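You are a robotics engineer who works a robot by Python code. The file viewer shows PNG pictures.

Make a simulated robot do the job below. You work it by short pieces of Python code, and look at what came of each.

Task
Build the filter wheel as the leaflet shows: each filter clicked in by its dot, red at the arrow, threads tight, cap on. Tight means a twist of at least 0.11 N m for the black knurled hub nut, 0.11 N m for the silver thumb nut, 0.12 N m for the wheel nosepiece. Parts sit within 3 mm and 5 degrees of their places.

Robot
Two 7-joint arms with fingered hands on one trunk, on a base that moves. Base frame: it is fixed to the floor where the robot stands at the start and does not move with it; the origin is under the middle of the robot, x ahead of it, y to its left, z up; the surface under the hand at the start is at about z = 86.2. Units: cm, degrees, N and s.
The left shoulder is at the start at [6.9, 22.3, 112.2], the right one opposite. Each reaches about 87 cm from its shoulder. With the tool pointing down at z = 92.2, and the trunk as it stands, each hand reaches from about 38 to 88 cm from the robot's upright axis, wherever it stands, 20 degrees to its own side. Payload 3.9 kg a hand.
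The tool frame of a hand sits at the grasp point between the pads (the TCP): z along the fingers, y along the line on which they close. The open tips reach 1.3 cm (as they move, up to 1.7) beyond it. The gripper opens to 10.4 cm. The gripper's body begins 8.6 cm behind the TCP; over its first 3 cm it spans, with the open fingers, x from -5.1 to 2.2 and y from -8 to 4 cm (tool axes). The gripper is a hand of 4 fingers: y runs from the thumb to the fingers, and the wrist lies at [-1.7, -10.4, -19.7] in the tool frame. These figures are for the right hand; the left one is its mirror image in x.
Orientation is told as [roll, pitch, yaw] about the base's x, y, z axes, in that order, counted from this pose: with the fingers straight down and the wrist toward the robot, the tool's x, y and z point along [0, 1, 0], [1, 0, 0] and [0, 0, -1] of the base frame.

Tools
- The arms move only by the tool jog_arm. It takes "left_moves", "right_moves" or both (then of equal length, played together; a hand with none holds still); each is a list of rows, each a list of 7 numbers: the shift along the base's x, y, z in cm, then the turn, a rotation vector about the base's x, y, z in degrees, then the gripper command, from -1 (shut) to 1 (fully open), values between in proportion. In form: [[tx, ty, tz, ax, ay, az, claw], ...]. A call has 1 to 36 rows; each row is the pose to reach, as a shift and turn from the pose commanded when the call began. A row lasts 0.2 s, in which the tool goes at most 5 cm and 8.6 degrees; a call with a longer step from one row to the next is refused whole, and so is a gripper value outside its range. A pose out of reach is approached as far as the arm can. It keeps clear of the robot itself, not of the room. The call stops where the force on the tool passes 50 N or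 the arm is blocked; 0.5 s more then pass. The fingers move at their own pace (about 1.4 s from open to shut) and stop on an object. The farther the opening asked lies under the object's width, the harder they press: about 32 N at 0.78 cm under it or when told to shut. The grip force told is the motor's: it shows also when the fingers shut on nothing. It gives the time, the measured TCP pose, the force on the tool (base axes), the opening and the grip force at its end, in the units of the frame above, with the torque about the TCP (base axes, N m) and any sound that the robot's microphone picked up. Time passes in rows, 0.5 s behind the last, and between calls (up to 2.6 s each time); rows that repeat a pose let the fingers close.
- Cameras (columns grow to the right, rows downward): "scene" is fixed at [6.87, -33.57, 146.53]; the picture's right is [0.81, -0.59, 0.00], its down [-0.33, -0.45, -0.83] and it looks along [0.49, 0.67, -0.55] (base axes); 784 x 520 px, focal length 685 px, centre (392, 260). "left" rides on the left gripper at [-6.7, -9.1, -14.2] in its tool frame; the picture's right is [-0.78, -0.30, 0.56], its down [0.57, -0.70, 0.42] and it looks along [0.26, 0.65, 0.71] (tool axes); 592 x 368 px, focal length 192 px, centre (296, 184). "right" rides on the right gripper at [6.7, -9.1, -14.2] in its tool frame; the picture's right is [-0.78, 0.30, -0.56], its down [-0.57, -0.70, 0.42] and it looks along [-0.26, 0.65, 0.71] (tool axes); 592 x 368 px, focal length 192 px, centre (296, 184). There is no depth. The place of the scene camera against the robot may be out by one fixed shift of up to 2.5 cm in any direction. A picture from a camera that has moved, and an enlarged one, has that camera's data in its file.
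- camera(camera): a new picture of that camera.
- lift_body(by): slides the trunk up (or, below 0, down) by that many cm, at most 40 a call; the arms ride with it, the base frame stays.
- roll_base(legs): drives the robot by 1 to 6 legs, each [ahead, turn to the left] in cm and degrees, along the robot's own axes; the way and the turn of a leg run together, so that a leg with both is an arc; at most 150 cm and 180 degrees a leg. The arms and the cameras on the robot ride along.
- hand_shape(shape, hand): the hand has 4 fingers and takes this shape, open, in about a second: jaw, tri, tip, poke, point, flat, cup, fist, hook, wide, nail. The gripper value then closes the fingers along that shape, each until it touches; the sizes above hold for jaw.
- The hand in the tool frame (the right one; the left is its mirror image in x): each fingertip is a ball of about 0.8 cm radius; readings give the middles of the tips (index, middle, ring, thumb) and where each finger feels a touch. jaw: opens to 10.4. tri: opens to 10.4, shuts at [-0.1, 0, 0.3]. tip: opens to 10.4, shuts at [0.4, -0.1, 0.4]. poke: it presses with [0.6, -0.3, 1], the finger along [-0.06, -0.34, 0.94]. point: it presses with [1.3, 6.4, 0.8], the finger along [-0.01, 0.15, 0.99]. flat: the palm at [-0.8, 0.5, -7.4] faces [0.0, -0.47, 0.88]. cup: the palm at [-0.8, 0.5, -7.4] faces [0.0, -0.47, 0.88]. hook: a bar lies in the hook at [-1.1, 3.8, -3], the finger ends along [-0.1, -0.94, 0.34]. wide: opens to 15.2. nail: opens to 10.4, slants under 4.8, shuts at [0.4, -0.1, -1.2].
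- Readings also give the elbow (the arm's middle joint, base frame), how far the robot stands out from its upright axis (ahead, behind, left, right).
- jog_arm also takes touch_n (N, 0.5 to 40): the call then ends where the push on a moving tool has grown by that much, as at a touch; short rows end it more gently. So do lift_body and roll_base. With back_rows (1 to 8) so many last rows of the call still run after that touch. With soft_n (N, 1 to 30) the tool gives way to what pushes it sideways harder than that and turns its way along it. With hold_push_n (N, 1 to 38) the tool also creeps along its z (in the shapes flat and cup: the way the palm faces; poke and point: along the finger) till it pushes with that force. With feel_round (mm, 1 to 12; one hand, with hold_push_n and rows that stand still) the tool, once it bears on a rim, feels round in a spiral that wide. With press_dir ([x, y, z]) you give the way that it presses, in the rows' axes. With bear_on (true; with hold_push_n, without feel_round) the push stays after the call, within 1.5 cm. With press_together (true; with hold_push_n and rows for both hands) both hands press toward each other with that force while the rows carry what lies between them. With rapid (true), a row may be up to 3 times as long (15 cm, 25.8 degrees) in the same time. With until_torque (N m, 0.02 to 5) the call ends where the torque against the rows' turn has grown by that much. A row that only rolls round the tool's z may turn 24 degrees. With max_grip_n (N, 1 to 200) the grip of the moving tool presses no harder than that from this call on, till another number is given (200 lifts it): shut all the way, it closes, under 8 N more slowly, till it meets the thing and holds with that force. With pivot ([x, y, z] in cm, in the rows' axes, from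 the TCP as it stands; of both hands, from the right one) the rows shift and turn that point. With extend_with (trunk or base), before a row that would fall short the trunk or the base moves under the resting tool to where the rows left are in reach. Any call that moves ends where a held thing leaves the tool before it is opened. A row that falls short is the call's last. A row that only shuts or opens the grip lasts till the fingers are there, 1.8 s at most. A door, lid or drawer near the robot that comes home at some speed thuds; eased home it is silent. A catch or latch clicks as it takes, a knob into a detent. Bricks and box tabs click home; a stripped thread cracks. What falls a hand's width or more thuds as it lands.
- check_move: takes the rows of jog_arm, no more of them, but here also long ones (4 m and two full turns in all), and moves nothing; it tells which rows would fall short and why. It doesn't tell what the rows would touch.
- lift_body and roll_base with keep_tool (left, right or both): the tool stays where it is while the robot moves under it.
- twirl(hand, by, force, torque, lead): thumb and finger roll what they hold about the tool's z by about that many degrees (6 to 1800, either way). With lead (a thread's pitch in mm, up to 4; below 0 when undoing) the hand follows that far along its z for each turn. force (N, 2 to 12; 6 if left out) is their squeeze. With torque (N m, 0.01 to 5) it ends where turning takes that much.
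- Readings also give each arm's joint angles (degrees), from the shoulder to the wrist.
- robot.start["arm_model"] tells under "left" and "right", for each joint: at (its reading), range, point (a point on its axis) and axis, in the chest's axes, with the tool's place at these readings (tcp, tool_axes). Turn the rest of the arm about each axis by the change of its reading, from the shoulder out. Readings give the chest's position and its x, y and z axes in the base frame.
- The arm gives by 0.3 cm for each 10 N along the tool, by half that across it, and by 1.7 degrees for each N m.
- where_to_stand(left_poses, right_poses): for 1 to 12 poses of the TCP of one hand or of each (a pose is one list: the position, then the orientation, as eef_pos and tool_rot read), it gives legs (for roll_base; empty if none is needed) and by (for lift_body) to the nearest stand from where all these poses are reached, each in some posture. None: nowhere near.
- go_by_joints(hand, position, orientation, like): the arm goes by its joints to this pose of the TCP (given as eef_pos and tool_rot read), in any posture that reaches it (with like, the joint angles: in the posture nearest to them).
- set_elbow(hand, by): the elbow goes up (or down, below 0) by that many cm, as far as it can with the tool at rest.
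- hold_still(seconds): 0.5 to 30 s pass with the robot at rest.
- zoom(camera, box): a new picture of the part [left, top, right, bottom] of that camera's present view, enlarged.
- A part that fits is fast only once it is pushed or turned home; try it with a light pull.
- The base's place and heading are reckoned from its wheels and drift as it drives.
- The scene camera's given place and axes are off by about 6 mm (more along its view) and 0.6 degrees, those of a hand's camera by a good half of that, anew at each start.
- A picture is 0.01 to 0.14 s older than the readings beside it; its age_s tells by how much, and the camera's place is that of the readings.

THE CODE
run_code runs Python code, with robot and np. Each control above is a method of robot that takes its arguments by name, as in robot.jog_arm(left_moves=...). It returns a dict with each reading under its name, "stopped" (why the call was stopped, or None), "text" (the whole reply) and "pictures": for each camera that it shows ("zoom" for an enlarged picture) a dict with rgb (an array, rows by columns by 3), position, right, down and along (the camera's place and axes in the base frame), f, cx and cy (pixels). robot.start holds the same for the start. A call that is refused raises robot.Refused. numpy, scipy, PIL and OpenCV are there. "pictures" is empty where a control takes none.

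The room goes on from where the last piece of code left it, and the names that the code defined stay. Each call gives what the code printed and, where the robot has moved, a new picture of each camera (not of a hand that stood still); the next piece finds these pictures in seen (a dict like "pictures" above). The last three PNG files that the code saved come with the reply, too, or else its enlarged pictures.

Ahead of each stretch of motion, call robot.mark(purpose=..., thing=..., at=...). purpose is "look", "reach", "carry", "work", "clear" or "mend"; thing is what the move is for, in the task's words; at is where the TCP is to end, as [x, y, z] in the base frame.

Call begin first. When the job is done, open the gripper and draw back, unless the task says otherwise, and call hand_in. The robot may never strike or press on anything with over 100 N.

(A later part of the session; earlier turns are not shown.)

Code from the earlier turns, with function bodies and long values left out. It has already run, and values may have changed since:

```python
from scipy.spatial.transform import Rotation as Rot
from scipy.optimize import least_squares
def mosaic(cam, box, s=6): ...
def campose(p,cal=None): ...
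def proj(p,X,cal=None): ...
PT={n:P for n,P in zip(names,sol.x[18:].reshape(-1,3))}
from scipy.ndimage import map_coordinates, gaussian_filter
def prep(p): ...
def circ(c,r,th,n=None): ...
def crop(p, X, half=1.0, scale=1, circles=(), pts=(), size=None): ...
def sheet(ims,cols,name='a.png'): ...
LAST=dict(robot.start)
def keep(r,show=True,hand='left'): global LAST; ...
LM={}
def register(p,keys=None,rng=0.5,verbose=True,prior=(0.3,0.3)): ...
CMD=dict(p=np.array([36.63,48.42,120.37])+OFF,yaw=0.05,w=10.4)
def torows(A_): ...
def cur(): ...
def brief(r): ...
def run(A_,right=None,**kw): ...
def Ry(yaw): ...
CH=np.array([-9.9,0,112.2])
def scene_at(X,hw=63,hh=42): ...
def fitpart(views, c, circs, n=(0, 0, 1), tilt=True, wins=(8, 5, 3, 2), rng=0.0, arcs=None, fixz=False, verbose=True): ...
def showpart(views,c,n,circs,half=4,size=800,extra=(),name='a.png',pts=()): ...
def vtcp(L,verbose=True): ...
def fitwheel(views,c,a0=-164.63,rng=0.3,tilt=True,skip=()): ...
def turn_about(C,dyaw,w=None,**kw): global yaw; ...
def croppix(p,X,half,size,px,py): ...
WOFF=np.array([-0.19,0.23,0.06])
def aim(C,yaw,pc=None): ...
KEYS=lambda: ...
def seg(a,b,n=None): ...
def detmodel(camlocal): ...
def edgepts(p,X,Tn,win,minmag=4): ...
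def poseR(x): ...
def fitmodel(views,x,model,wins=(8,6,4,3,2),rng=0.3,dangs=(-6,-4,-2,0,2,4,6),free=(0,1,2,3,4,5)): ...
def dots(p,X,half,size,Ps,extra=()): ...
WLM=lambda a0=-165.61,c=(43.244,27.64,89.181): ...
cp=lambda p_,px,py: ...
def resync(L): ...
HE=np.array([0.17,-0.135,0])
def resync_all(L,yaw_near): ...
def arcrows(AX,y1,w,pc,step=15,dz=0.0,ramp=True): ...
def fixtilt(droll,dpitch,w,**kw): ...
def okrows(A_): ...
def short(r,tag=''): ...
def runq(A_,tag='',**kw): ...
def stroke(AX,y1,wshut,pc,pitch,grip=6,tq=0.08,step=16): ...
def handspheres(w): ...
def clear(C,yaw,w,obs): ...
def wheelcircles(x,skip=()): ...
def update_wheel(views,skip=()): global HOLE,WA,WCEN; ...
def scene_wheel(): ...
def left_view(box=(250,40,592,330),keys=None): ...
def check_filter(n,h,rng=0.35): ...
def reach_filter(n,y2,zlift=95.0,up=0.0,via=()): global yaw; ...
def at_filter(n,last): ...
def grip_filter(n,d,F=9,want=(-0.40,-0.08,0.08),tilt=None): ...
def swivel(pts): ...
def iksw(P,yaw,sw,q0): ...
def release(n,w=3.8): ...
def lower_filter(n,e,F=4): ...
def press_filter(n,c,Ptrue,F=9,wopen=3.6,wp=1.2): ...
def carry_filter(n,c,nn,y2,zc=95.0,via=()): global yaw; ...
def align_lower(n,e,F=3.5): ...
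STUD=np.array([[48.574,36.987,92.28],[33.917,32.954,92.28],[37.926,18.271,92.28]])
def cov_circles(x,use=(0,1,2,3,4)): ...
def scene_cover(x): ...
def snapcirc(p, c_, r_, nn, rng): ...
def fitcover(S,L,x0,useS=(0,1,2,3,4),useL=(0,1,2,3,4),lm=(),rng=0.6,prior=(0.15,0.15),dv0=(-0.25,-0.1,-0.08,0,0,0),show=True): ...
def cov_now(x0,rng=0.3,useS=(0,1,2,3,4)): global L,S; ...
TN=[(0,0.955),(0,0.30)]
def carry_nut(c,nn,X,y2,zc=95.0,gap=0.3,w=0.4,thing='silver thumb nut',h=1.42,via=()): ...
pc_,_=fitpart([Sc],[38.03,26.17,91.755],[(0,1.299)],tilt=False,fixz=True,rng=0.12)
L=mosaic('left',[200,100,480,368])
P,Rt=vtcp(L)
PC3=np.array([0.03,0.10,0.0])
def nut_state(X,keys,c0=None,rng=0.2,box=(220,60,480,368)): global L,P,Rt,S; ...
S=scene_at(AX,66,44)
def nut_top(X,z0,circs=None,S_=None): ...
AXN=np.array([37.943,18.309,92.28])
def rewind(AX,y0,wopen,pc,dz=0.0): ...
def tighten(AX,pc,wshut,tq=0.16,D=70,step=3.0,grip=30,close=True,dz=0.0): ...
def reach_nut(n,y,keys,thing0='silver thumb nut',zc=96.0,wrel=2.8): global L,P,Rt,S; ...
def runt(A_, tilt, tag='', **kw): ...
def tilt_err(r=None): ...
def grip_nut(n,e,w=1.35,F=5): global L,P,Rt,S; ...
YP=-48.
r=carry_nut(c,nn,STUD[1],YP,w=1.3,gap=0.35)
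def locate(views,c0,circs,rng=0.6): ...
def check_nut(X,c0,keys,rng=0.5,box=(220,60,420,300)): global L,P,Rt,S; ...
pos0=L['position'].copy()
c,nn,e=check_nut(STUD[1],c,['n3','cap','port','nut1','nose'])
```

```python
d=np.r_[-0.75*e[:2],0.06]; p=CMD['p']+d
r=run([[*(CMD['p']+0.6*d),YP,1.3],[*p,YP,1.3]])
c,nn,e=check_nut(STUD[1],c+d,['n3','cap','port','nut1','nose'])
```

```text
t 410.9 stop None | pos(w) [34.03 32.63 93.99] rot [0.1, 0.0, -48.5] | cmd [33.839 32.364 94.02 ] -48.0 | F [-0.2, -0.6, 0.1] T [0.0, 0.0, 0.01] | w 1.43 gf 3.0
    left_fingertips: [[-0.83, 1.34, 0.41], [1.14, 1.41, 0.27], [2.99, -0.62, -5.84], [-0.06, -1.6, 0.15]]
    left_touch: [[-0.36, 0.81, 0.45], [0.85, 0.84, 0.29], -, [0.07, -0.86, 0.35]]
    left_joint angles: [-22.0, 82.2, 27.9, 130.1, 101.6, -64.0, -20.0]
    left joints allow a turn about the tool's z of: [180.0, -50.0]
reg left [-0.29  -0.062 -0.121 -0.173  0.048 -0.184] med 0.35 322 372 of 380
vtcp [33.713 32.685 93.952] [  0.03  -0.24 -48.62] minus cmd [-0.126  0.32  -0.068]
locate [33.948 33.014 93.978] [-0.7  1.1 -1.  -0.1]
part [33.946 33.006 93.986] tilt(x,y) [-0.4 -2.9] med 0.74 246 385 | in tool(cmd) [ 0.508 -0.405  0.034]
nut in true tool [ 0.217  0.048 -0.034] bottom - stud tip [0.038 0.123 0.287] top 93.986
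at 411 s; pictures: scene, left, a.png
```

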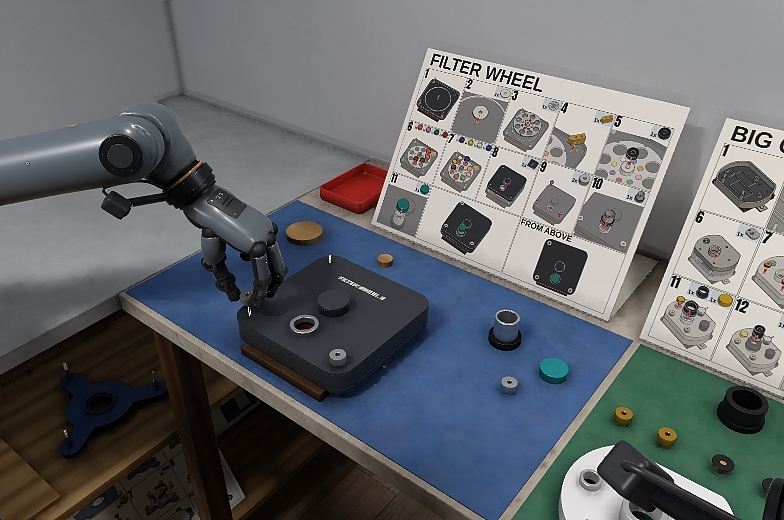

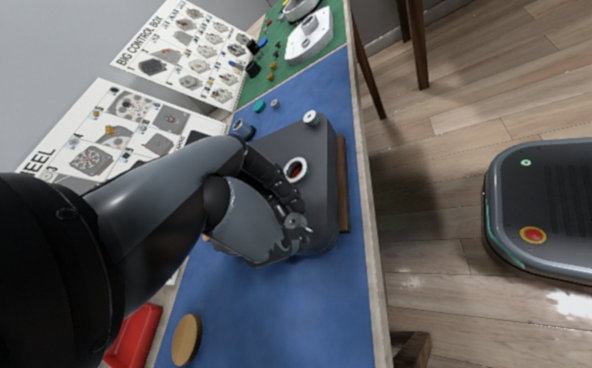

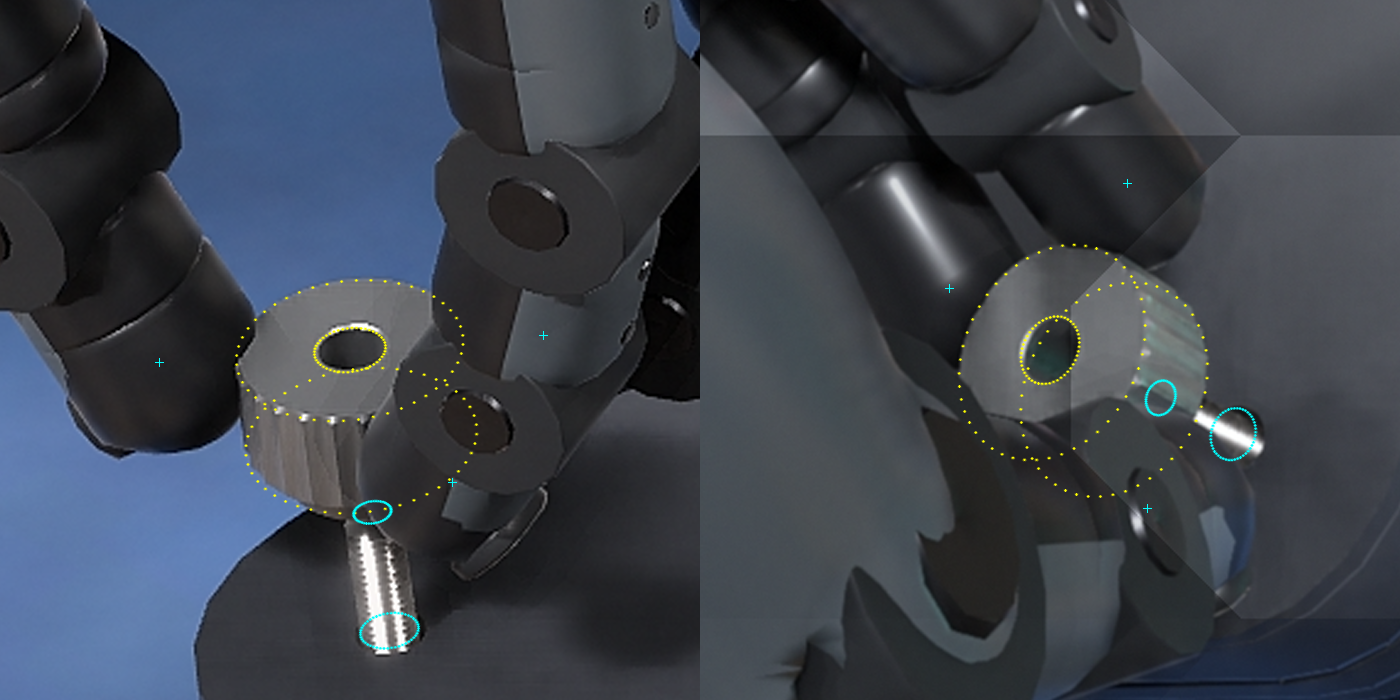

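```python
d=np.array([-0.03,-0.09,0.0]); p=CMD['p']+d; z0=LAST['left_eef_pos'][2]
rows=[[p[0],p[1],p[2]-dz,YP,1.3] for dz in (0.03,0.08,0.2,0.35,0.5,0.7,0.9,1.08,1.22)]
r=run(rows,touch_n=3.5)
dz=r['left_eef_pos'][2]-z0
c,nn,e=check_nut(STUD[1],np.r_[STUD[1][:2],c[2]+dz],['n3','cap','port','nut1','nose'])
```

```text
t 413.1 stop None | pos(w) [33.84 32.59 92.84] rot [0.0, 0.0, -48.5] | cmd [33.809 32.274 92.8  ] -48.0 | F [0.5, 0.2, 0.0] T [0.02, 0.02, 0.0] | w 1.43 gf 3.7
    left_fingertips: [[-0.83, 1.34, 0.41], [1.14, 1.41, 0.27], [2.99, -0.62, -5.84], [-0.06, -1.6, 0.15]]
    left_touch: [[-0.43, 0.76, 0.39], [0.78, 0.83, 0.24], -, [0.09, -0.87, 0.31]]
    left_joint angles: [-22.5, 81.8, 26.2, 130.3, 100.3, -62.6, -20.5]
    left joints allow a turn about the tool's z of: [180.0, -50.0]
reg left [-0.258 -0.06  -0.099 -0.12   0.046 -0.108] med 0.39 309 363 of 380
vtcp [33.644 32.63  92.748] [ -0.05  -0.27 -48.61] minus cmd [-0.165  0.355 -0.052]
locate [33.876 32.968 92.807] [-0.9  1.4 -1.2 -0.2]
part [33.886 32.967 92.793] tilt(x,y) [-1.1 -2.7] med 0.71 244 385 | in tool(cmd) [ 0.52  -0.463  0.007]
nut in true tool [ 0.234  0.042 -0.046] bottom - stud tip [-0.004  0.08  -0.905] top 92.793
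at 413 s; pictures: scene, left, a.png
```

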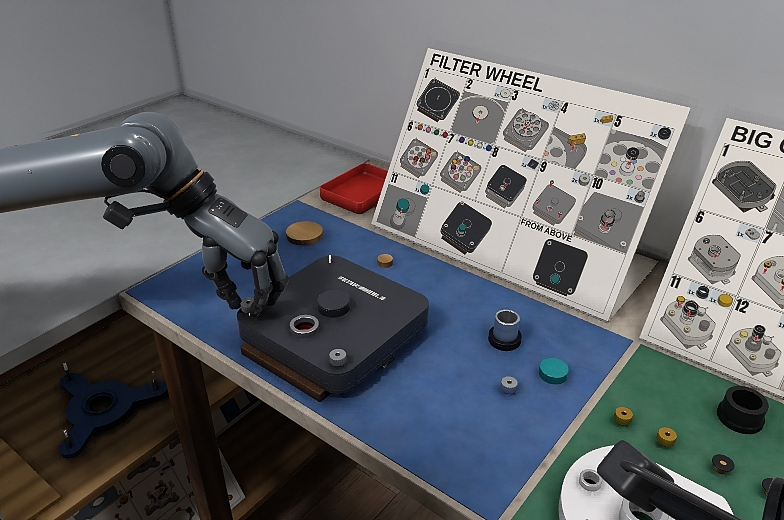

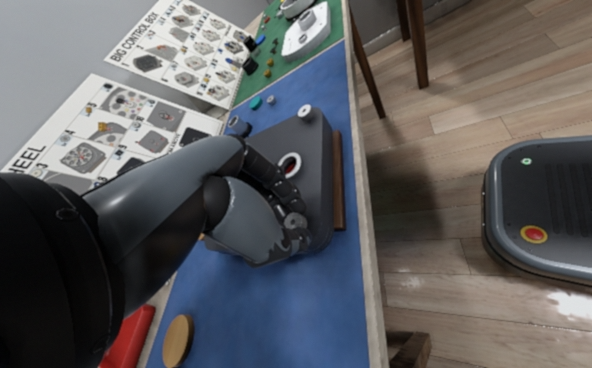

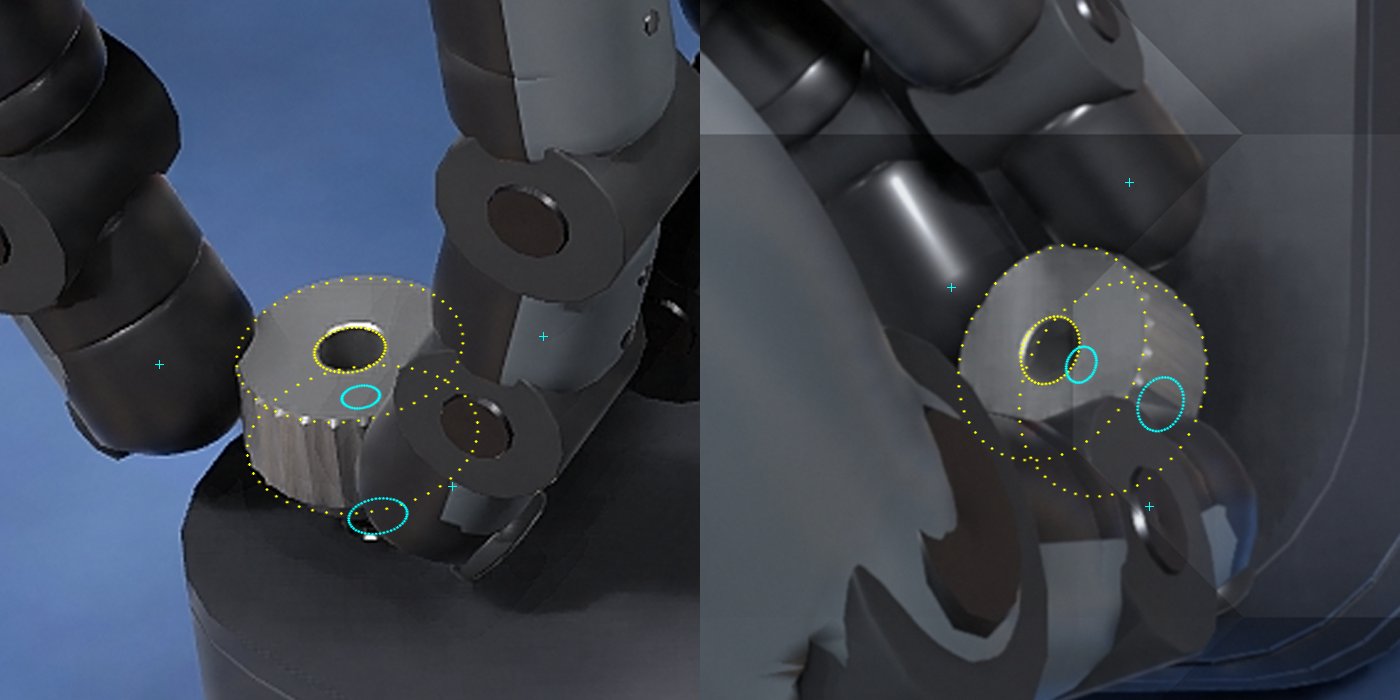

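```python
print([l for l in LAST['text'].split('\n') if 'heading' in l or 'chest' in l or 'elbow' in l])
AX=STUD[1]-[0.05,0.28,0]
robot.mark(purpose='work',thing='silver thumb nut',at=[34.1,32.7,92.4])
A_=[[*CMD['p'],CMD['yaw'],2.9]]+arcrows(AX,25,2.9,PC3,step=18,dz=-0.12)
print(robot.check_move(left_moves=torows(np.array(A_+[[*aim([AX[0],AX[1],92.7],y,PC3),y,2.9] for y in range(10,-200,-15)])))['text'][:300])
assert okrows(A_); r=runq(A_,'back'); brief(r)
def nut_state(X,keys,c0=None,rng=0.3,box=(220,60,480,368)):
    global S,L,P,Rt
    S=scene_at(X,66,44); L=mosaic('left',list(box)); L['dv']=np.r_[-0.22,-0.12,-0.1,0,0,0]; register(L,keys,rng=0.36); L['cmd']=cur(); P,Rt=vtcp(L)
    c,nn=fitpart([S,L],np.r_[X[:2],92.69] if c0 is None else c0,TN,rng=0.12)
    print('nut in true tool',Rt.T@(c-P)-HE,'off stud',c[:2]-X[:2],'top',c[2].round(3),'true-cmd-WOFF',P+Rt@HE-CMD['p']-WOFF)
    tp=np.array([P+Rt@(HE+t) for t in LAST['left_fingertips']])
    showpart([S,L],c,nn,TN+[(-1.0,0.98)],half=3,size=700,extra=[(X,0.16,(0,255,255))],pts=tp)
    return c,nn
c,nn=nut_state(STUD[1],['n3','cap','port','nose','nut1'])
```

```text
['left_elbow: [-5.58, 51.04, 109.36]', 'right_elbow: [-4.23, -48.89, 124.37]', 'robot x, y, heading: [-9.98, 0.11, -0.1]', 'chest position: [-9.88, -0.06, 112.22]', 'chest axes: [[1.0, 0.0021, -0.0001], [-0.0021, 1.0, -0.0001], [0.0001, 0.0001, 1.0]]']
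every row is in reach
left fingertips at the last pose, as now bent (base frame): [[33.0, 33.8, 92.2], [32.8, 32.0, 92.3], [34.6, 29.9, 98.5], [35.9, 32.8, 92.4]]
back t 416.4 | stop None | rot [-0.1, 0.1, 24.5] F [-0.1, -0.4, 0.0] T [0.01, 0.01, 0.0] w 2.81 gf 0.1 q [-66.2, 103.7, 52.5, 143.8, 49.6, -63.9, 89.4] []
t 416.4 stop None | pos(w) [34.2  32.59 92.59] rot [-0.1, 0.1, 24.5] | cmd [33.979 32.375 92.68 ] 25.0 | F [-0.1, -0.4, 0.0] T [0.01, 0.01, 0.0] | w 2.81 gf 0.1
    left_fingertips: [[-0.89, 2.22, 0.47], [1.11, 2.17, 0.4], [3.02, -0.68, -5.43], [0.01, -2.32, 0.31]]
    left_joint angles: [-66.2, 103.7, 52.5, 143.8, 49.6, -63.9, 89.4]
    left joints allow a turn about the tool's z of: [240.0, -100.0]
reg left [-0.089 -0.003  0.109 -0.366  0.173 -0.389] med 0.23 84 98 of 98
vtcp [34.316 32.782 92.64 ] [-0.29  0.41 24.27] minus cmd [ 0.337  0.407 -0.04 ]
part [33.953 33.086 92.609] tilt(x,y) [-0.6  0. ] med 0.55 289 420 | in tool(cmd) [0.656 0.277 0.071]
nut in true tool [ 0.257 -0.071  0.03 ] off stud [0.036 0.132] top 92.609 true-cmd-WOFF [ 0.334  0.277 -0.1  ]
at 416 s; pictures: scene, left, a.png
```

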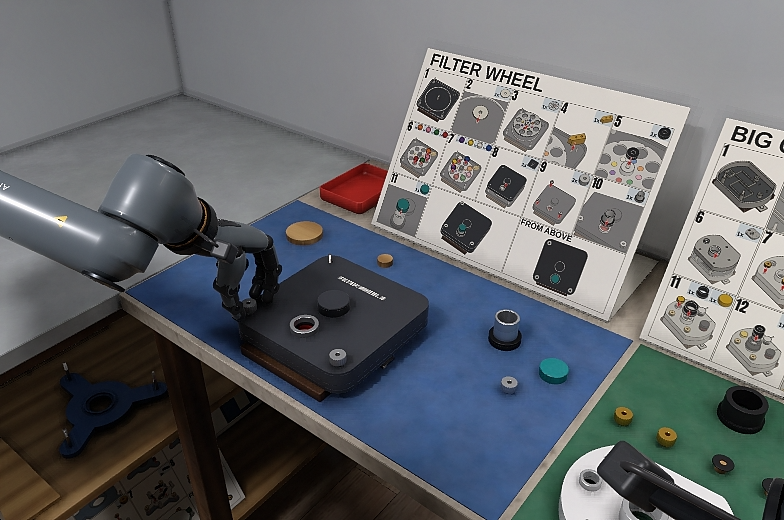

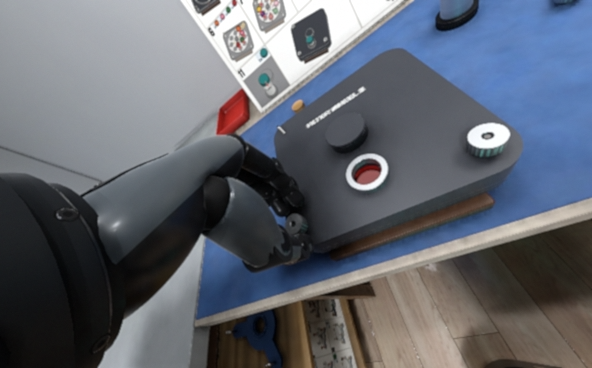

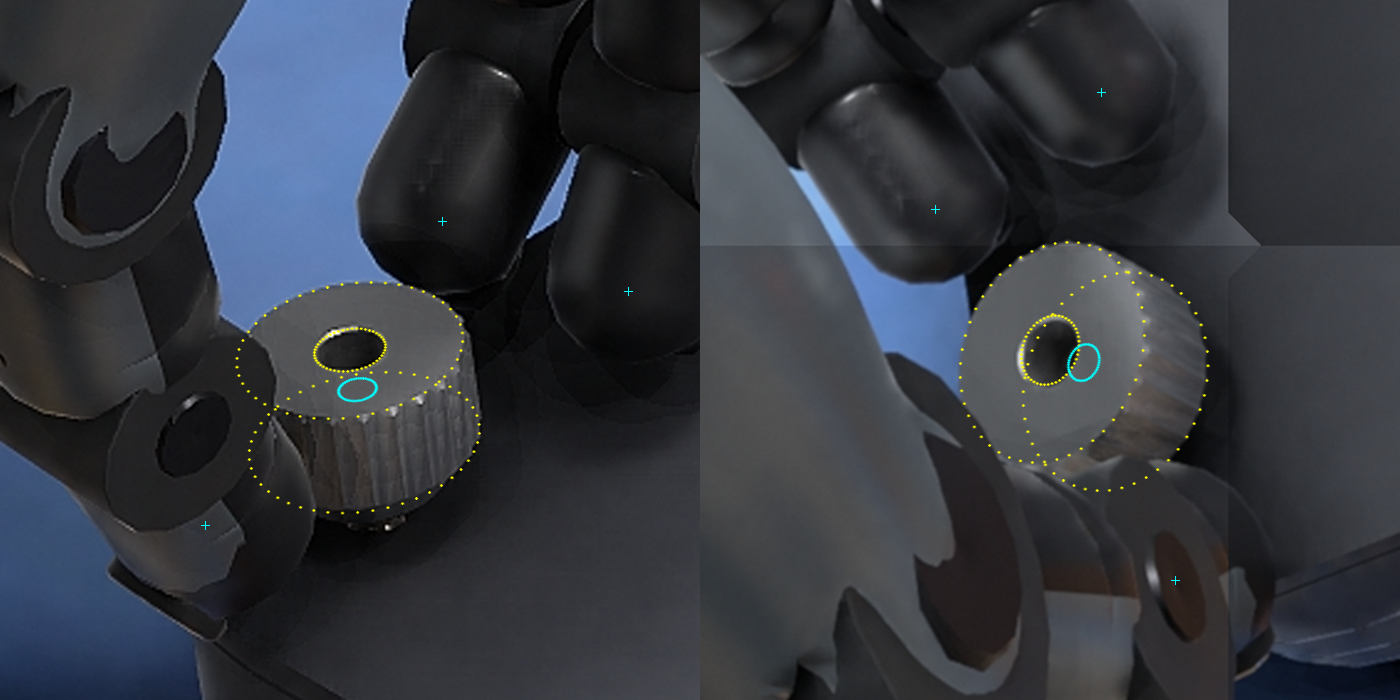

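```python
r=keep(robot.lift_body(by=14,keep_tool='left'),False); brief(r); print(r['left_elbow'],r['right_eef_pos'])
LM['nut1']=[(np.r_[AXN[:2],92.369],0.955)]
c,nn=nut_state(STUD[1],['port','nut1','knob'],box=(250,90,540,300))
print(nut_top(STUD[1],92.68,S_=S)[0])
```

```text
t 416.9 stop None | pos(w) [34.19 32.61 92.58] rot [0.0, 0.3, 24.5] | cmd [33.979 32.375 92.68 ] 25.0 | F [0.0, 0.0, 1.3] T [-0.02, -0.02, 0.03] | w 2.81 gf 0.1
    left_fingertips: [[-0.89, 2.22, 0.47], [1.11, 2.17, 0.4], [3.02, -0.68, -5.43], [0.01, -2.32, 0.31]]
    left_joint angles: [-66.2, 103.7, 52.5, 143.8, 49.6, -63.9, 89.3]
    left hand out of reach, approached as far as the arm can: row 1
[-3.66, 50.11, 120.42] [36.66, -31.63, 106.98]
reg left [-0.034 -0.2    0.125  0.219  0.404 -0.039] med 0.28 189 213 of 260
vtcp [34.246 32.777 92.718] [ 0.4   0.4  24.54] minus cmd [0.267 0.403 0.038]
part [33.97  33.187 92.523] tilt(x,y) [-2.  -0.7] med 0.7 263 411 | in tool(cmd) [0.74  0.335 0.157]
nut in true tool [0.316 0.055 0.199] off stud [0.053 0.233] top 92.523 true-cmd-WOFF [ 0.264  0.271 -0.02 ]
   top z 92.712 side -0.001 114 154
92.71244827280424
at 417 s; pictures: scene, a.png
```

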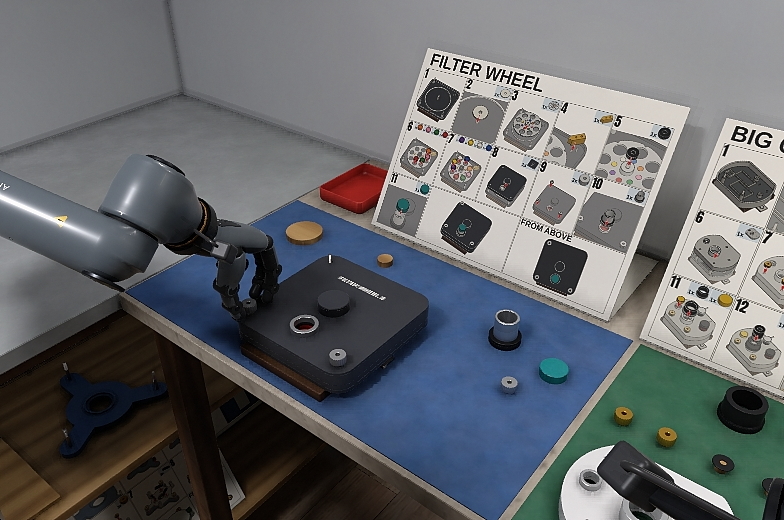

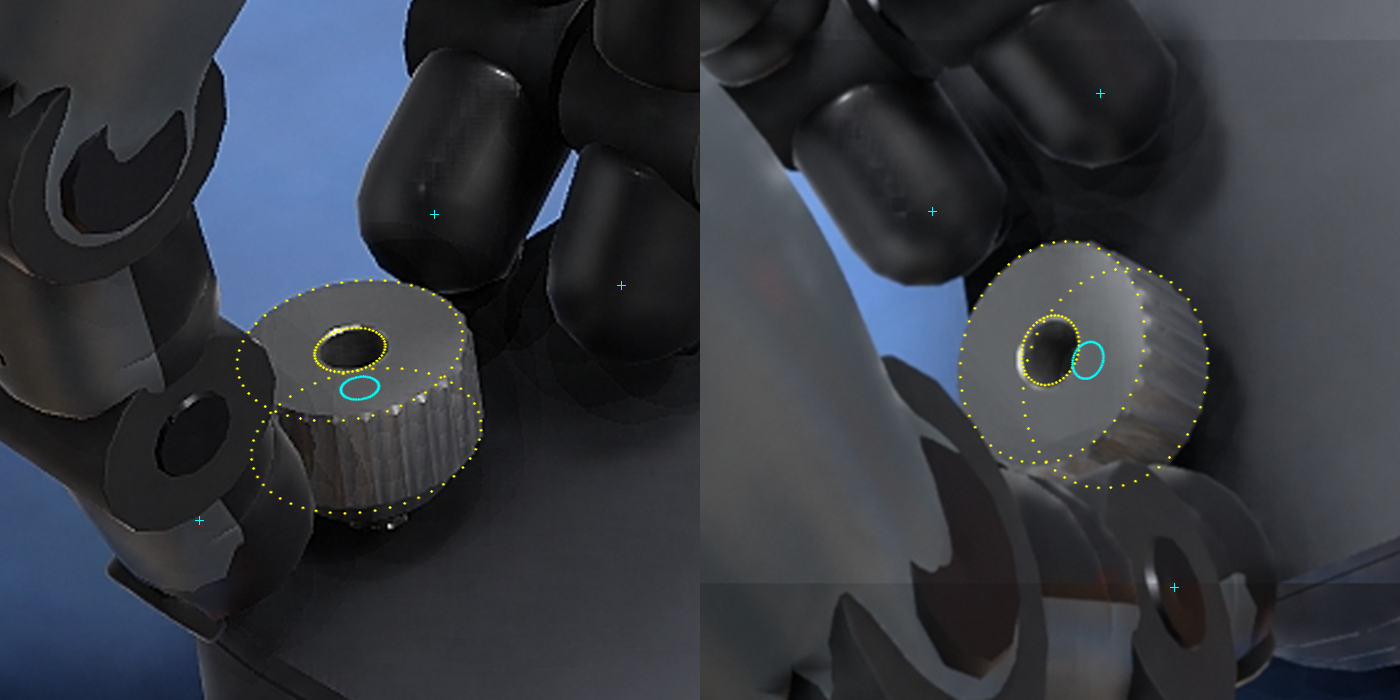

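```python
ZS=[92.712]; AXN2=STUD[1].copy()
r=stroke(AX,-195,0.7,PC3,0.08,grip=8,tq=0.09,step=16); brief(r)
if r['stopped']: print(r['text'])
```

```text
turn t 421.6 | stop None | rot [0.0, 0.0, 164.6] F [-0.3, 1.3, 0.8] T [0.04, 0.01, 0.01] w 1.12 gf 8.1 q [-62.1, 146.6, 54.6, 98.8, 132.1, -99.3, -161.7] []
t 421.6 stop None | pos(w) [34.17 32.8  92.55] rot [0.0, 0.0, 164.6] | cmd [34.161 32.447 92.631] -195.0 | F [-0.3, 1.3, 0.8] T [0.04, 0.01, 0.01] | w 1.12 gf 8.1
    left_fingertips: [[-0.74, 1.36, 0.4], [1.1, 1.37, 0.43], [2.97, -0.4, -6.47], [0.03, -1.38, 0.31]]
    left_touch: [[-0.48, 0.95, 0.43], [0.84, 0.82, 0.4], -, [0.07, -0.78, 0.2]]
    left_joint angles: [-62.1, 146.6, 54.6, 98.8, 132.1, -99.3, -161.7]
    left joints allow a turn about the tool's z of: [20.0, -320.0]
at 422 s; pictures: scene, left
```

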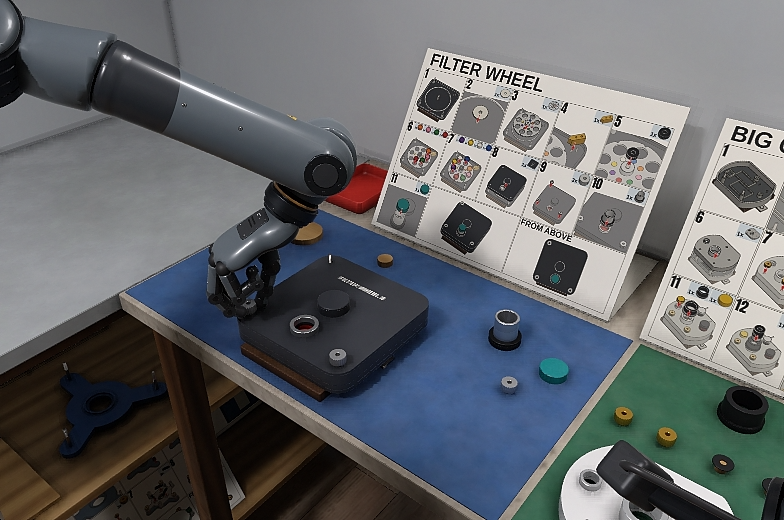

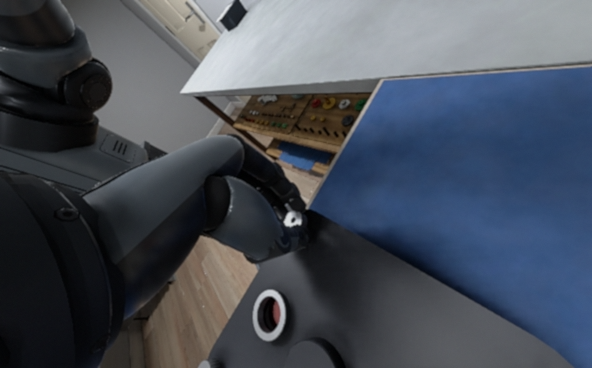

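```python
CH0=CH.copy(); print(CH0, LAST['left_elbow'])
for dzt in (0,14,24):
    CH=CH0+[0,0,dzt]; print('trunk +',dzt)
    for nm,X in [('nl',STUD[1]),('port',np.array([38,26.2,94.5])),('fl',STUD[0])]:
        for sw in (75,):
            q_=np.array([10,70,0,130,60,-70,60.]); out=[]
            for y in range(30,-201,-10):
                o=iksw(np.array(X),y,sw,q_); q_=o[0]
                if y in (30,-10,-100,-190): out.append(f"{y}:{o[0].round(0).astype(int).tolist()} e{o[1]:.1f}")
            print('  ',nm,sw,*out)
    for nm,X,y in [('n3',PT['n3'],-36),('nose',PT['nose'],-30),('cap',PT['cap'],-30)]:
        o=iksw(np.array(X),y,70,np.array([45,52,-46,100,54,-64,24.])); print('  ',nm,o[0].round(0),round(o[1],2))
CH=CH0
```

```text
[ -9.9   0.  112.2] [13.92, 39.6, 126.89]
trunk + 0
   nl 75 30:[-3, 57, -2, 144, 30, -102, 66] e1.9 -10:[-25, 73, 21, 143, 61, -67, 30] e0.0 -100:[11, 76, 1, 112, 117, -94, -68] e0.0 -190:[70, 81, -67, 110, 117, -115, -142] e0.3
   port 75 30:[23, 75, -25, 143, 43, -100, 88] e0.0 -10:[3, 77, -2, 141, 58, -73, 43] e0.0 -100:[31, 74, -16, 110, 117, -90, -60] e0.0 -190:[82, 69, -74, 101, 122, -115, -136] e0.4
   fl 75 30:[26, 74, -26, 116, 43, -82, 71] e0.0 -10:[17, 76, -13, 112, 66, -63, 23] e0.0 -100:[54, 65, -34, 68, 112, -101, -84] e0.0 -190:[88, 56, -92, 62, 113, -115, -168] e1.3
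   n3 [ 55.  47. -54.  99.  57. -61.  24.] 0.0
   nose [ 59.  48. -51.  86.  64. -61.  17.] 0.0
   cap [ 63.  38. -58.  81.  58. -58.  25.] 0.0
trunk + 14
   nl 75 30:[-12, 71, -24, 135, 14, -75, 85] e0.0 -10:[-24, 67, -5, 133, 37, -51, 32] e0.0 -100:[7, 67, -12, 107, 104, -85, -79] e0.0 -190:[40, 66, -50, 104, 93, -115, -144] e0.1
   port 75 30:[16, 70, -45, 134, 20, -85, 94] e0.0 -10:[-2, 71, -23, 133, 33, -57, 46] e0.0 -100:[23, 66, -25, 106, 104, -81, -70] e0.0 -190:[54, 57, -58, 97, 99, -115, -138] e0.1
   fl 75 30:[20, 66, -38, 108, 28, -69, 76] e0.0 -10:[13, 67, -25, 105, 52, -49, 23] e0.0 -100:[47, 55, -37, 59, 104, -92, -95] e0.0 -190:[63, 42, -64, 49, 84, -115, -172] e0.5
   n3 [ 48.  40. -63.  87.  47. -46.  24.] 0.0
   nose [ 52.  41. -58.  76.  57. -47.  15.] 0.0
   cap [ 57.  30. -66.  67.  52. -43.  24.] 0.0
trunk + 24
   nl 75 30:[-7, 65, -39, 121, 2, -65, 92] e0.0 -10:[-19, 62, -21, 120, 24, -40, 35] e0.0 -100:[9, 60, -22, 96, 97, -79, -87] e0.0 -190:[31, 53, -48, 92, 77, -112, -151] e0.0
   port 75 30:[15, 65, -57, 121, 8, -75, 100] e0.0 -10:[0, 66, -38, 121, 19, -46, 50] e0.0 -100:[21, 59, -33, 97, 97, -75, -78] e0.0 -190:[43, 46, -56, 86, 83, -112, -145] e0.0
   fl 75 30:[19, 59, -47, 95, 18, -58, 81] e0.0 -10:[14, 60, -35, 93, 45, -38, 22] e0.0 -100:[50, 41, -39, 33, 98, -88, -111] e0.0 -190:[58, 36, -69, 42, 82, -102, -172] e5.8
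   n3 [ 45.  32. -69.  71.  45. -33.  22.] 0.0
   nose [ 50.  32. -63.  60.  58. -35.   9.] 0.0
   cap [ 56.  18. -73.  45.  58. -29.  16.] 0.0
at 422 s; pictures: none, as the robot has not moved
```

```python
runq([[*CMD['p'],CMD['yaw'],3.0]],'open')
p0=np.array(LAST['left_eef_pos'])
r=keep(robot.lift_body(by=12,keep_tool='left'),False); brief(r); print(r['left_elbow'],r['right_eef_pos'],np.array(r['left_eef_pos'])-p0,[l for l in r['text'].split('\n') if 'chest pos' in l])
A_=arcrows(AX,20,3.0,PC3,step=22); assert okrows(A_); r=runq(A_,'back'); brief(r)
z,im=nut_top(AXN2,92.66); ZS.append(z)
def hand_vs(X,z,box=(240,160,360,280),circs=None):
    # the hand against a standing part of known place
    global L,P,Rt
    circs=circs or TN; LM['tmp']=[(np.r_[X[:2],z+dz],r_) for dz,r_ in circs]
    L=mosaic('left',list(box)); L['dv']=np.r_[-0.22,-0.12,-0.08,0,0,0]; register(L,['tmp'],rng=0.48,prior=(0.3,0.03)); LM.pop('tmp'); L['cmd']=cur(); P,Rt=vtcp(L,False)
    e=Rt.T@(np.r_[X[:2],z]-P)-HE; print('   part in true tool',e,'true-cmd-WOFF',P+Rt@HE-CMD['p']-WOFF); return e
e=hand_vs(AXN2,z)
sheet([im,crop(L,np.r_[AXN2[:2],z],3,size=500,circles=[(np.r_[AXN2[:2],z],0.955)])],2)
```

```text
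open t 422.9 | stop None | rot [0.1, 0.1, 164.5] F [-0.5, 0.5, -1.0] T [-0.05, 0.02, -0.05] w 2.96 gf 0.0 q [-62.1, 146.7, 54.7, 98.8, 132.2, -99.2, -161.7] []
t 423.8 stop None | pos(w) [34.06 32.82 92.65] rot [0.1, 0.0, 164.6] | cmd [34.161 32.447 92.631] -195.0 | F [0.0, 0.4, -0.1] T [0.0, 0.04, -0.02] | w 2.95 gf 0.0
    left_fingertips: [[-0.83, 2.3, 0.41], [1.15, 2.25, 0.44], [2.96, -0.71, -5.38], [0.05, -2.37, 0.27]]
    left_joint angles: [-66.7, 146.9, 56.9, 98.7, 129.8, -97.4, -161.0]
    left hand out of reach, approached as far as the arm can: row 1
[14.67, 39.77, 128.22] [36.53, -31.72, 109.29] [-0.11  0.13  0.15] ['chest position: [-9.94, 0.05, 114.33]']
back t 426.8 | stop None | rot [0.2, 0.4, 19.5] F [-0.2, 0.4, -1.0] T [0.01, 0.0, -0.03] w 2.95 gf 0.0 q [-52.9, 101.7, 35.1, 143.9, 45.3, -60.3, 85.2] []
t 426.8 stop None | pos(w) [33.89 32.59 92.62] rot [0.2, 0.4, 19.5] | cmd [33.973 32.382 92.631] 20.0 | F [-0.2, 0.4, -1.0] T [0.01, 0.0, -0.03] | w 2.95 gf 0.0
    left_fingertips: [[-0.88, 2.22, 0.46], [1.15, 2.25, 0.44], [2.96, -0.71, -5.38], [0.05, -2.37, 0.27]]
    left_joint angles: [-52.9, 101.7, 35.1, 143.9, 45.3, -60.3, 85.2]
    left joints allow a turn about the tool's z of: [230.0, -100.0]
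   top z 92.666 side 0.002 126 168
reg left [-0.019 -0.036 -0.169 -0.001  0.    -0.   ] med 0.49 65 99 of 120
   part in true tool [ 0.087  0.071 -0.038] true-cmd-WOFF [ 0.096  0.237 -0.063]
at 427 s; pictures: scene, right, left, a.png
```

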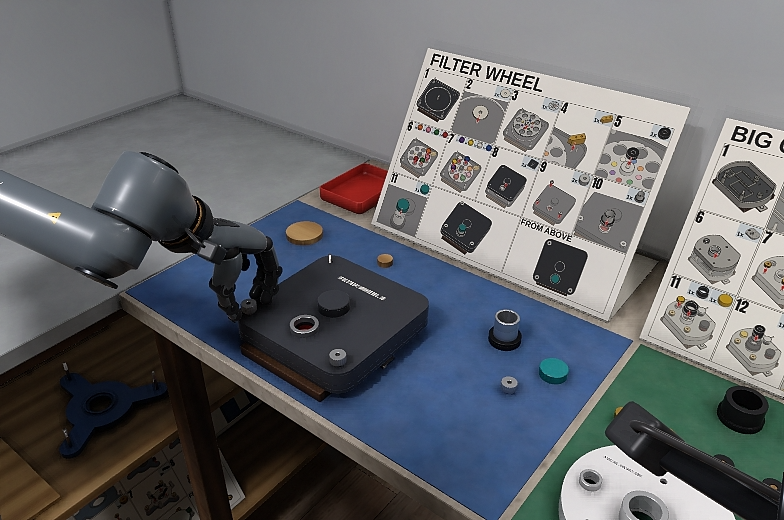

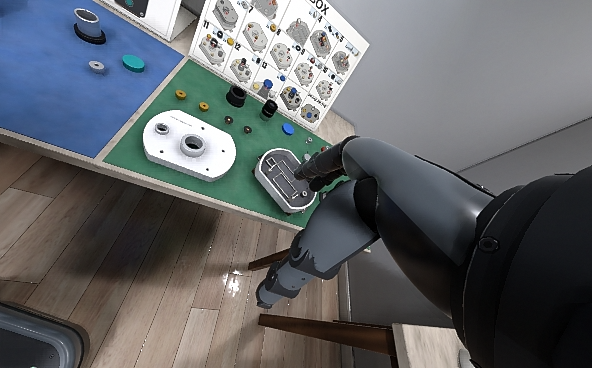

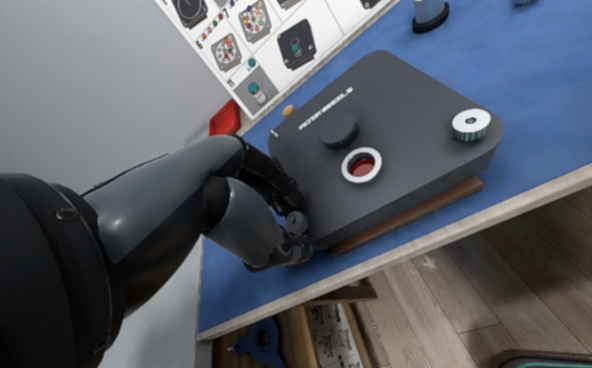

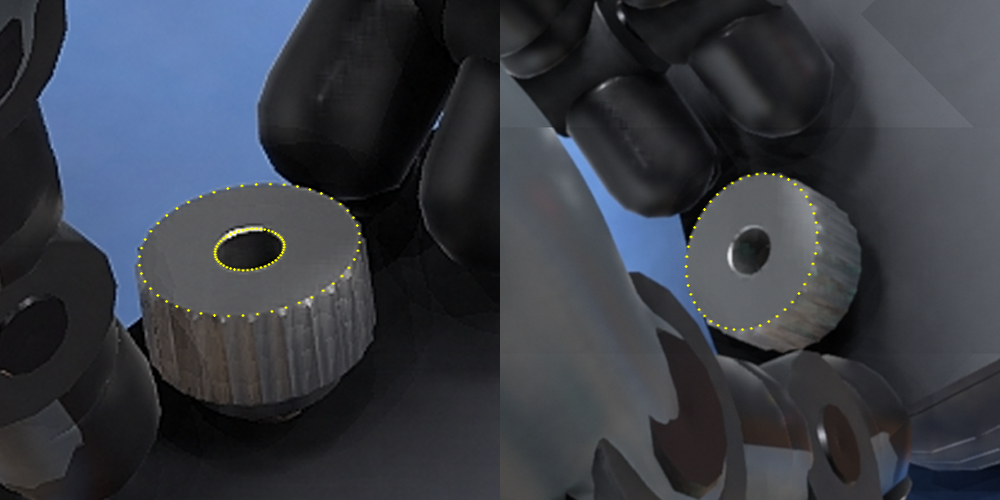

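```python
ims=[]
for k in range(5):
    r=stroke(AX,-203,0.7,PC3,0.08,grip=10,tq=0.09,step=20)
    if r['stopped']: print(r['text']); break
    r=rewind(AX,20,2.9,PC3,dz=0.02); z,im=nut_top(AXN2,ZS[-1]-0.048); ZS.append(z); ims.append(im)
    if ZS[-2]-ZS[-1]<0.033: break
print(np.round(ZS,3)); e=hand_vs(AXN2,ZS[-1]); sheet(ims[-2:]+[crop(L,np.r_[AXN2[:2],z],3,size=500,circles=[(np.r_[AXN2[:2],z],0.955)])],3)
```

```text
turn t 431.1 | stop None | rot [0.2, 0.6, 156.2] F [-0.7, -0.1, 0.2] T [0.04, 0.02, 0.03] w 1.48 gf 9.8 q [-65.6, 146.5, 56.6, 101.8, 125.8, -97.3, -166.2] []
back t 435.2 | stop None | rot [0.1, 0.5, 19.5] F [-0.6, -0.7, 0.4] T [-0.03, -0.03, -0.03] w 3.09 gf 0.0 q [-51.6, 101.4, 34.0, 143.8, 45.7, -60.3, 84.7] []
   top z 92.616 side 0.003 121 168
turn t 439.1 | stop None | rot [0.4, 0.1, 156.4] F [-0.3, 4.0, 2.5] T [0.02, 0.01, -0.01] w 1.53 gf 9.8 q [-66.4, 146.5, 57.3, 101.4, 125.7, -97.7, -166.0] []
back t 443.2 | stop None | rot [0.0, 0.5, 19.2] F [-0.2, -0.3, 0.3] T [0.04, -0.02, -0.01] w 3.02 gf 0.1 q [-49.3, 101.3, 31.2, 143.8, 44.9, -60.2, 84.8] []
   top z 92.569 side 0.001 116 164
turn t 447.3 | stop None | rot [0.2, 0.4, 156.1] F [0.1, 2.8, 1.6] T [0.03, 0.03, -0.01] w 1.55 gf 10.0 q [-66.2, 146.6, 56.9, 101.8, 125.4, -97.2, -166.1] []
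back t 451.6 | stop None | rot [0.2, 0.2, 19.6] F [-0.4, 0.7, -0.4] T [-0.01, 0.03, 0.0] w 3.05 gf 0.1 q [-48.2, 101.0, 30.4, 144.0, 44.9, -61.0, 84.9] []
   top z 92.519 side 0.005 124 158
turn t 455.7 | stop None | rot [0.1, 0.4, 156.2] F [-0.3, -0.8, -0.6] T [0.0, 0.04, 0.01] w 1.47 gf 10.1 q [-65.8, 146.5, 56.6, 101.9, 125.7, -97.3, -166.0] []
back t 459.9 | stop None | rot [0.0, 0.4, 19.4] F [0.3, 0.5, 0.1] T [0.03, -0.02, 0.01] w 3.04 gf 0.0 q [-48.7, 101.4, 30.2, 143.9, 44.3, -60.2, 85.4] []
   top z 92.471 side 0.002 122 168
turn t 463.9 | stop None | rot [0.3, 0.3, 156.5] F [0.4, 2.8, 0.3] T [-0.02, 0.01, -0.01] w 1.66 gf 9.6 q [-66.5, 146.6, 57.2, 101.4, 125.6, -97.4, -166.0] []
back t 468.1 | stop None | rot [0.0, 0.3, 19.5] F [-0.3, 0.3, 0.1] T [-0.05, -0.01, 0.0] w 2.8 gf 0.1 q [-48.4, 101.4, 30.3, 143.8, 44.6, -60.4, 85.2] []
   top z 92.423 side -0.002 121 170
[92.712 92.666 92.616 92.569 92.519 92.471 92.423]
reg left [-0.015 -0.204 -0.06  -0.001  0.001 -0.   ] med 0.61 67 104 of 120
   part in true tool [ 0.178 -0.067 -0.054] true-cmd-WOFF [ 0.257  0.197 -0.175]
at 468 s; pictures: scene, a.png
```

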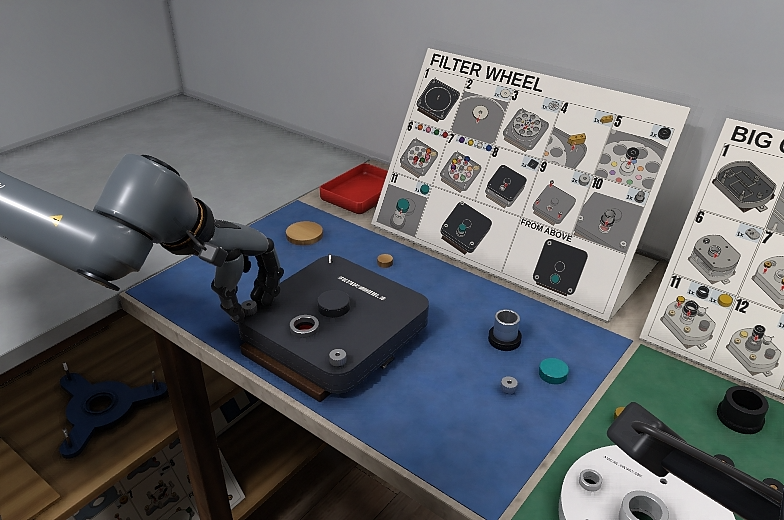

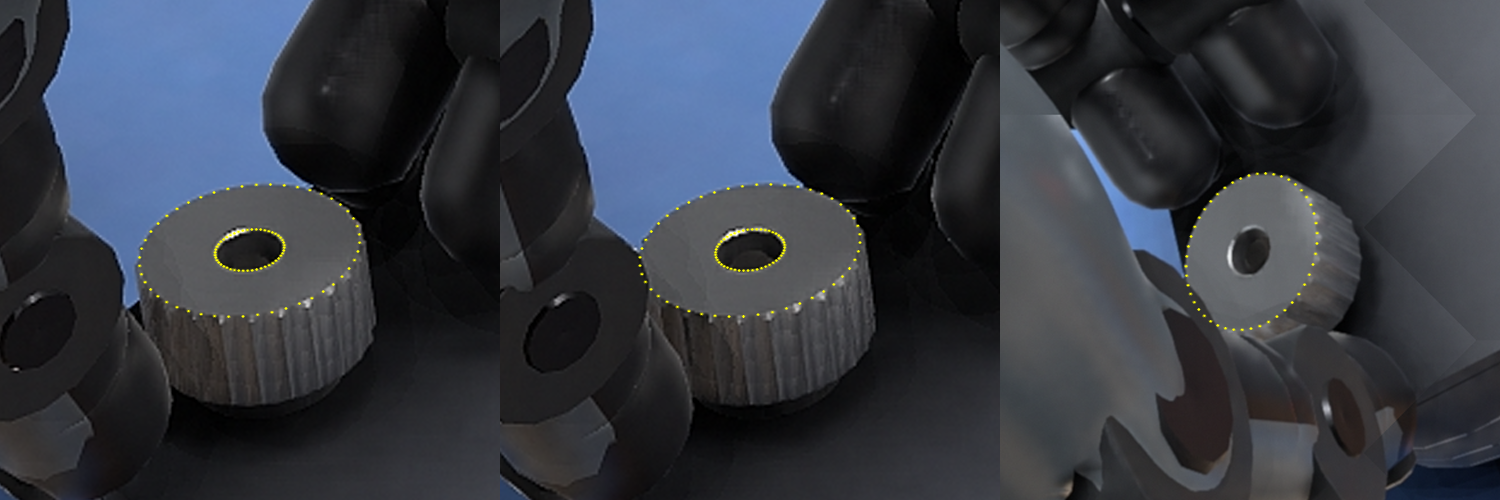

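```python
def final_stroke(AX,pc,fast,total,wshut=0.15,tq=0.18,grip=33,pitch=0.08,step=16):
    y0=CMD['yaw']; p0=CMD['p'].copy(); e0=p0-aim([AX[0],AX[1],0],y0,pc); angs=[]; a=0; k=0
    while a<fast-8: a+=min(step,(k+0.8)*step/2.5,max(5,(fast-a)*0.6)); angs.append(a); k+=1
    n_=min(35-len(angs),int(np.ceil((total-a)/3.0))); angs+=list(np.linspace(a,total,n_+1)[1:])
    A_=[[*p0,y0,wshut]]
    for a in angs:
        T=aim([AX[0],AX[1],0],y0-a,pc)+e0*max(0,1-a/60); T[2]=p0[2]-pitch*min(a,fast)/360; A_.append([*T,y0-a,wshut])
    print('slow step',round((total-angs[-n_-1])/n_,1)); assert okrows(A_)
    r=runq(A_,'tight',until_torque=tq,max_grip_n=grip)
    if r['stopped']:
        y=r['left_tool_rot'][2]; y+=360*round((y0-total/2-y)/360); print('   turned',round(y0-y,1))
        CMD['yaw']=y+0.4; CMD['p']=np.r_[aim([AX[0],AX[1],0],CMD['yaw'],pc)[:2],CMD['p'][2]]
    print([l for l in r['text'].split('\n') if 'stop' in l or 'heard' in l]); return r
r=final_stroke(AX,PC3,130,223)
for k in range(2):
    r=keep(robot.hold_still(seconds=0.5),False); print(r['time_s'],r['left_torque'],r['left_ft_force'],r['left_tool_rot'],r['left_gripper_force'])
```

```text
slow step 3.8
tight t 476.1 | stop None | rot [0.2, 0.3, 156.7] F [-0.2, 5.2, 1.7] T [0.04, 0.1, 0.1] w 0.85 gf 32.3 q [-65.6, 146.9, 55.9, 101.4, 125.9, -97.1, -166.3] []
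[]
476.6 [0.0, 0.04, 0.1] [-1.2, 3.5, 2.1] [0.1, 0.3, 156.6] 31.8
477.1 [0.01, 0.07, 0.08] [-0.4, 4.0, 2.0] [0.1, 0.3, 156.6] 32.1
at 477 s; pictures: scene, left
```

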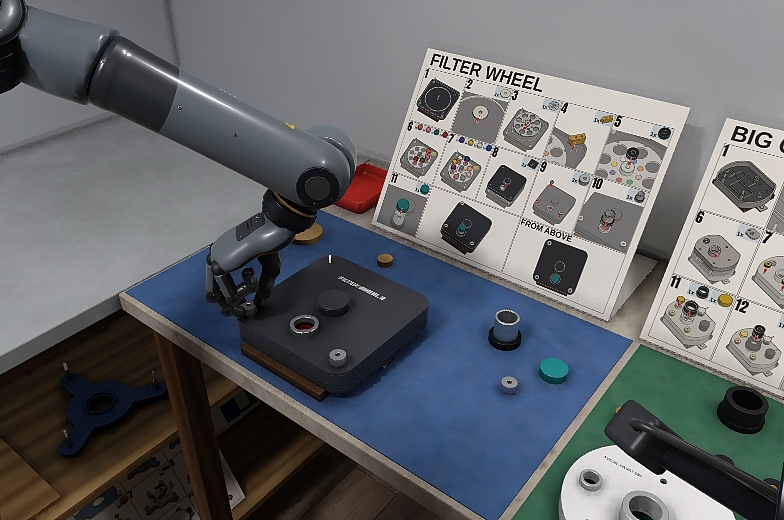

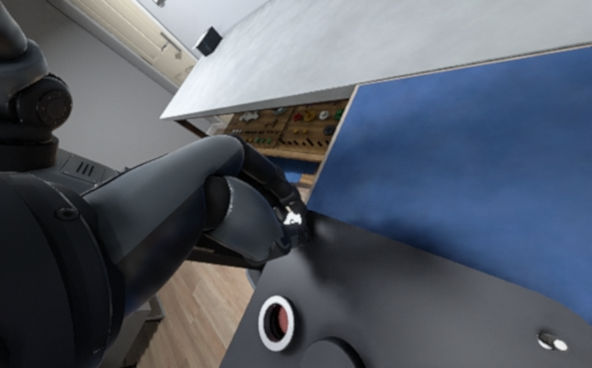

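```python
r=rewind(AX,-45,2.9,PC3,dz=0.03); z,im=nut_top(AXN2,92.39); e=hand_vs(AXN2,z)
Sa=scene_at(AXN2,66,44)
r=tighten(AX,PC3,0.12,tq=0.19,D=60,step=2.5,grip=33)
Sb=scene_at(AXN2,66,44)
r=keep(robot.hold_still(seconds=0.5),False); print(r['time_s'],r['left_torque'],r['left_ft_force'],r['left_tool_rot'],r['left_gripper_force'])
sheet([crop(p_,np.r_[AXN2[:2],92.2],2.2,size=600) for p_ in (Sa,Sb)],2)
```

```text
back t 481.0 | stop None | rot [-0.3, 0.4, -45.5] F [0.0, -0.6, 1.0] T [-0.01, 0.03, -0.03] w 3.09 gf 0.1 q [-47.4, 98.0, 40.1, 128.9, 107.8, -43.9, -21.1] []
   top z 92.387 side 0.004 143 175
reg left [-0.35  -0.274 -0.076 -0.     0.    -0.   ] med 0.35 86 114 of 120
   part in true tool [ 0.157 -0.128  0.022] true-cmd-WOFF [ 0.119  0.029 -0.136]
grip t 482.5 | stop None | rot [-0.1, 0.4, -45.8] F [-0.2, -0.8, -0.4] T [-0.03, -0.02, -0.01] w 1.22 gf 22.7 q [-47.3, 98.1, 39.9, 128.7, 108.0, -43.8, -21.4] []
[[-0.81, 1.12, 0.48], [1.16, 1.0, 0.38], [2.94, -0.68, -5.69], [0.02, -1.67, 0.21]] [[-0.45, 0.73, 0.42], [0.84, 0.65, 0.43], None, [0.02, -1.03, 0.15]]
tight t 488.7 | stop stopped in row 15 (left hand): the torque grew by the amount asked; the commanded pose is now the measured one | rot [0.2, -0.1, -79.1] F [-2.9, -0.3, 0.5] T [-0.04, -0.03, 0.11] w 0.89 gf 32.0 q [-40.7, 117.8, 30.5, 110.7, 148.7, -54.6, -76.0] []
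   turned 34.1
['left_torque: [-0.04, -0.03, 0.11]', 'right_torque: [-0.02, 0.02, 0.0]', 'stopped in row 15 (left hand): the torque grew by the amount asked; the commanded pose is now the measured one']
489.2 [-0.06, -0.03, 0.18] [-2.1, -0.8, -0.9] [0.2, -0.1, -79.1] 32.2
at 489 s; pictures: scene, left, a.png
```

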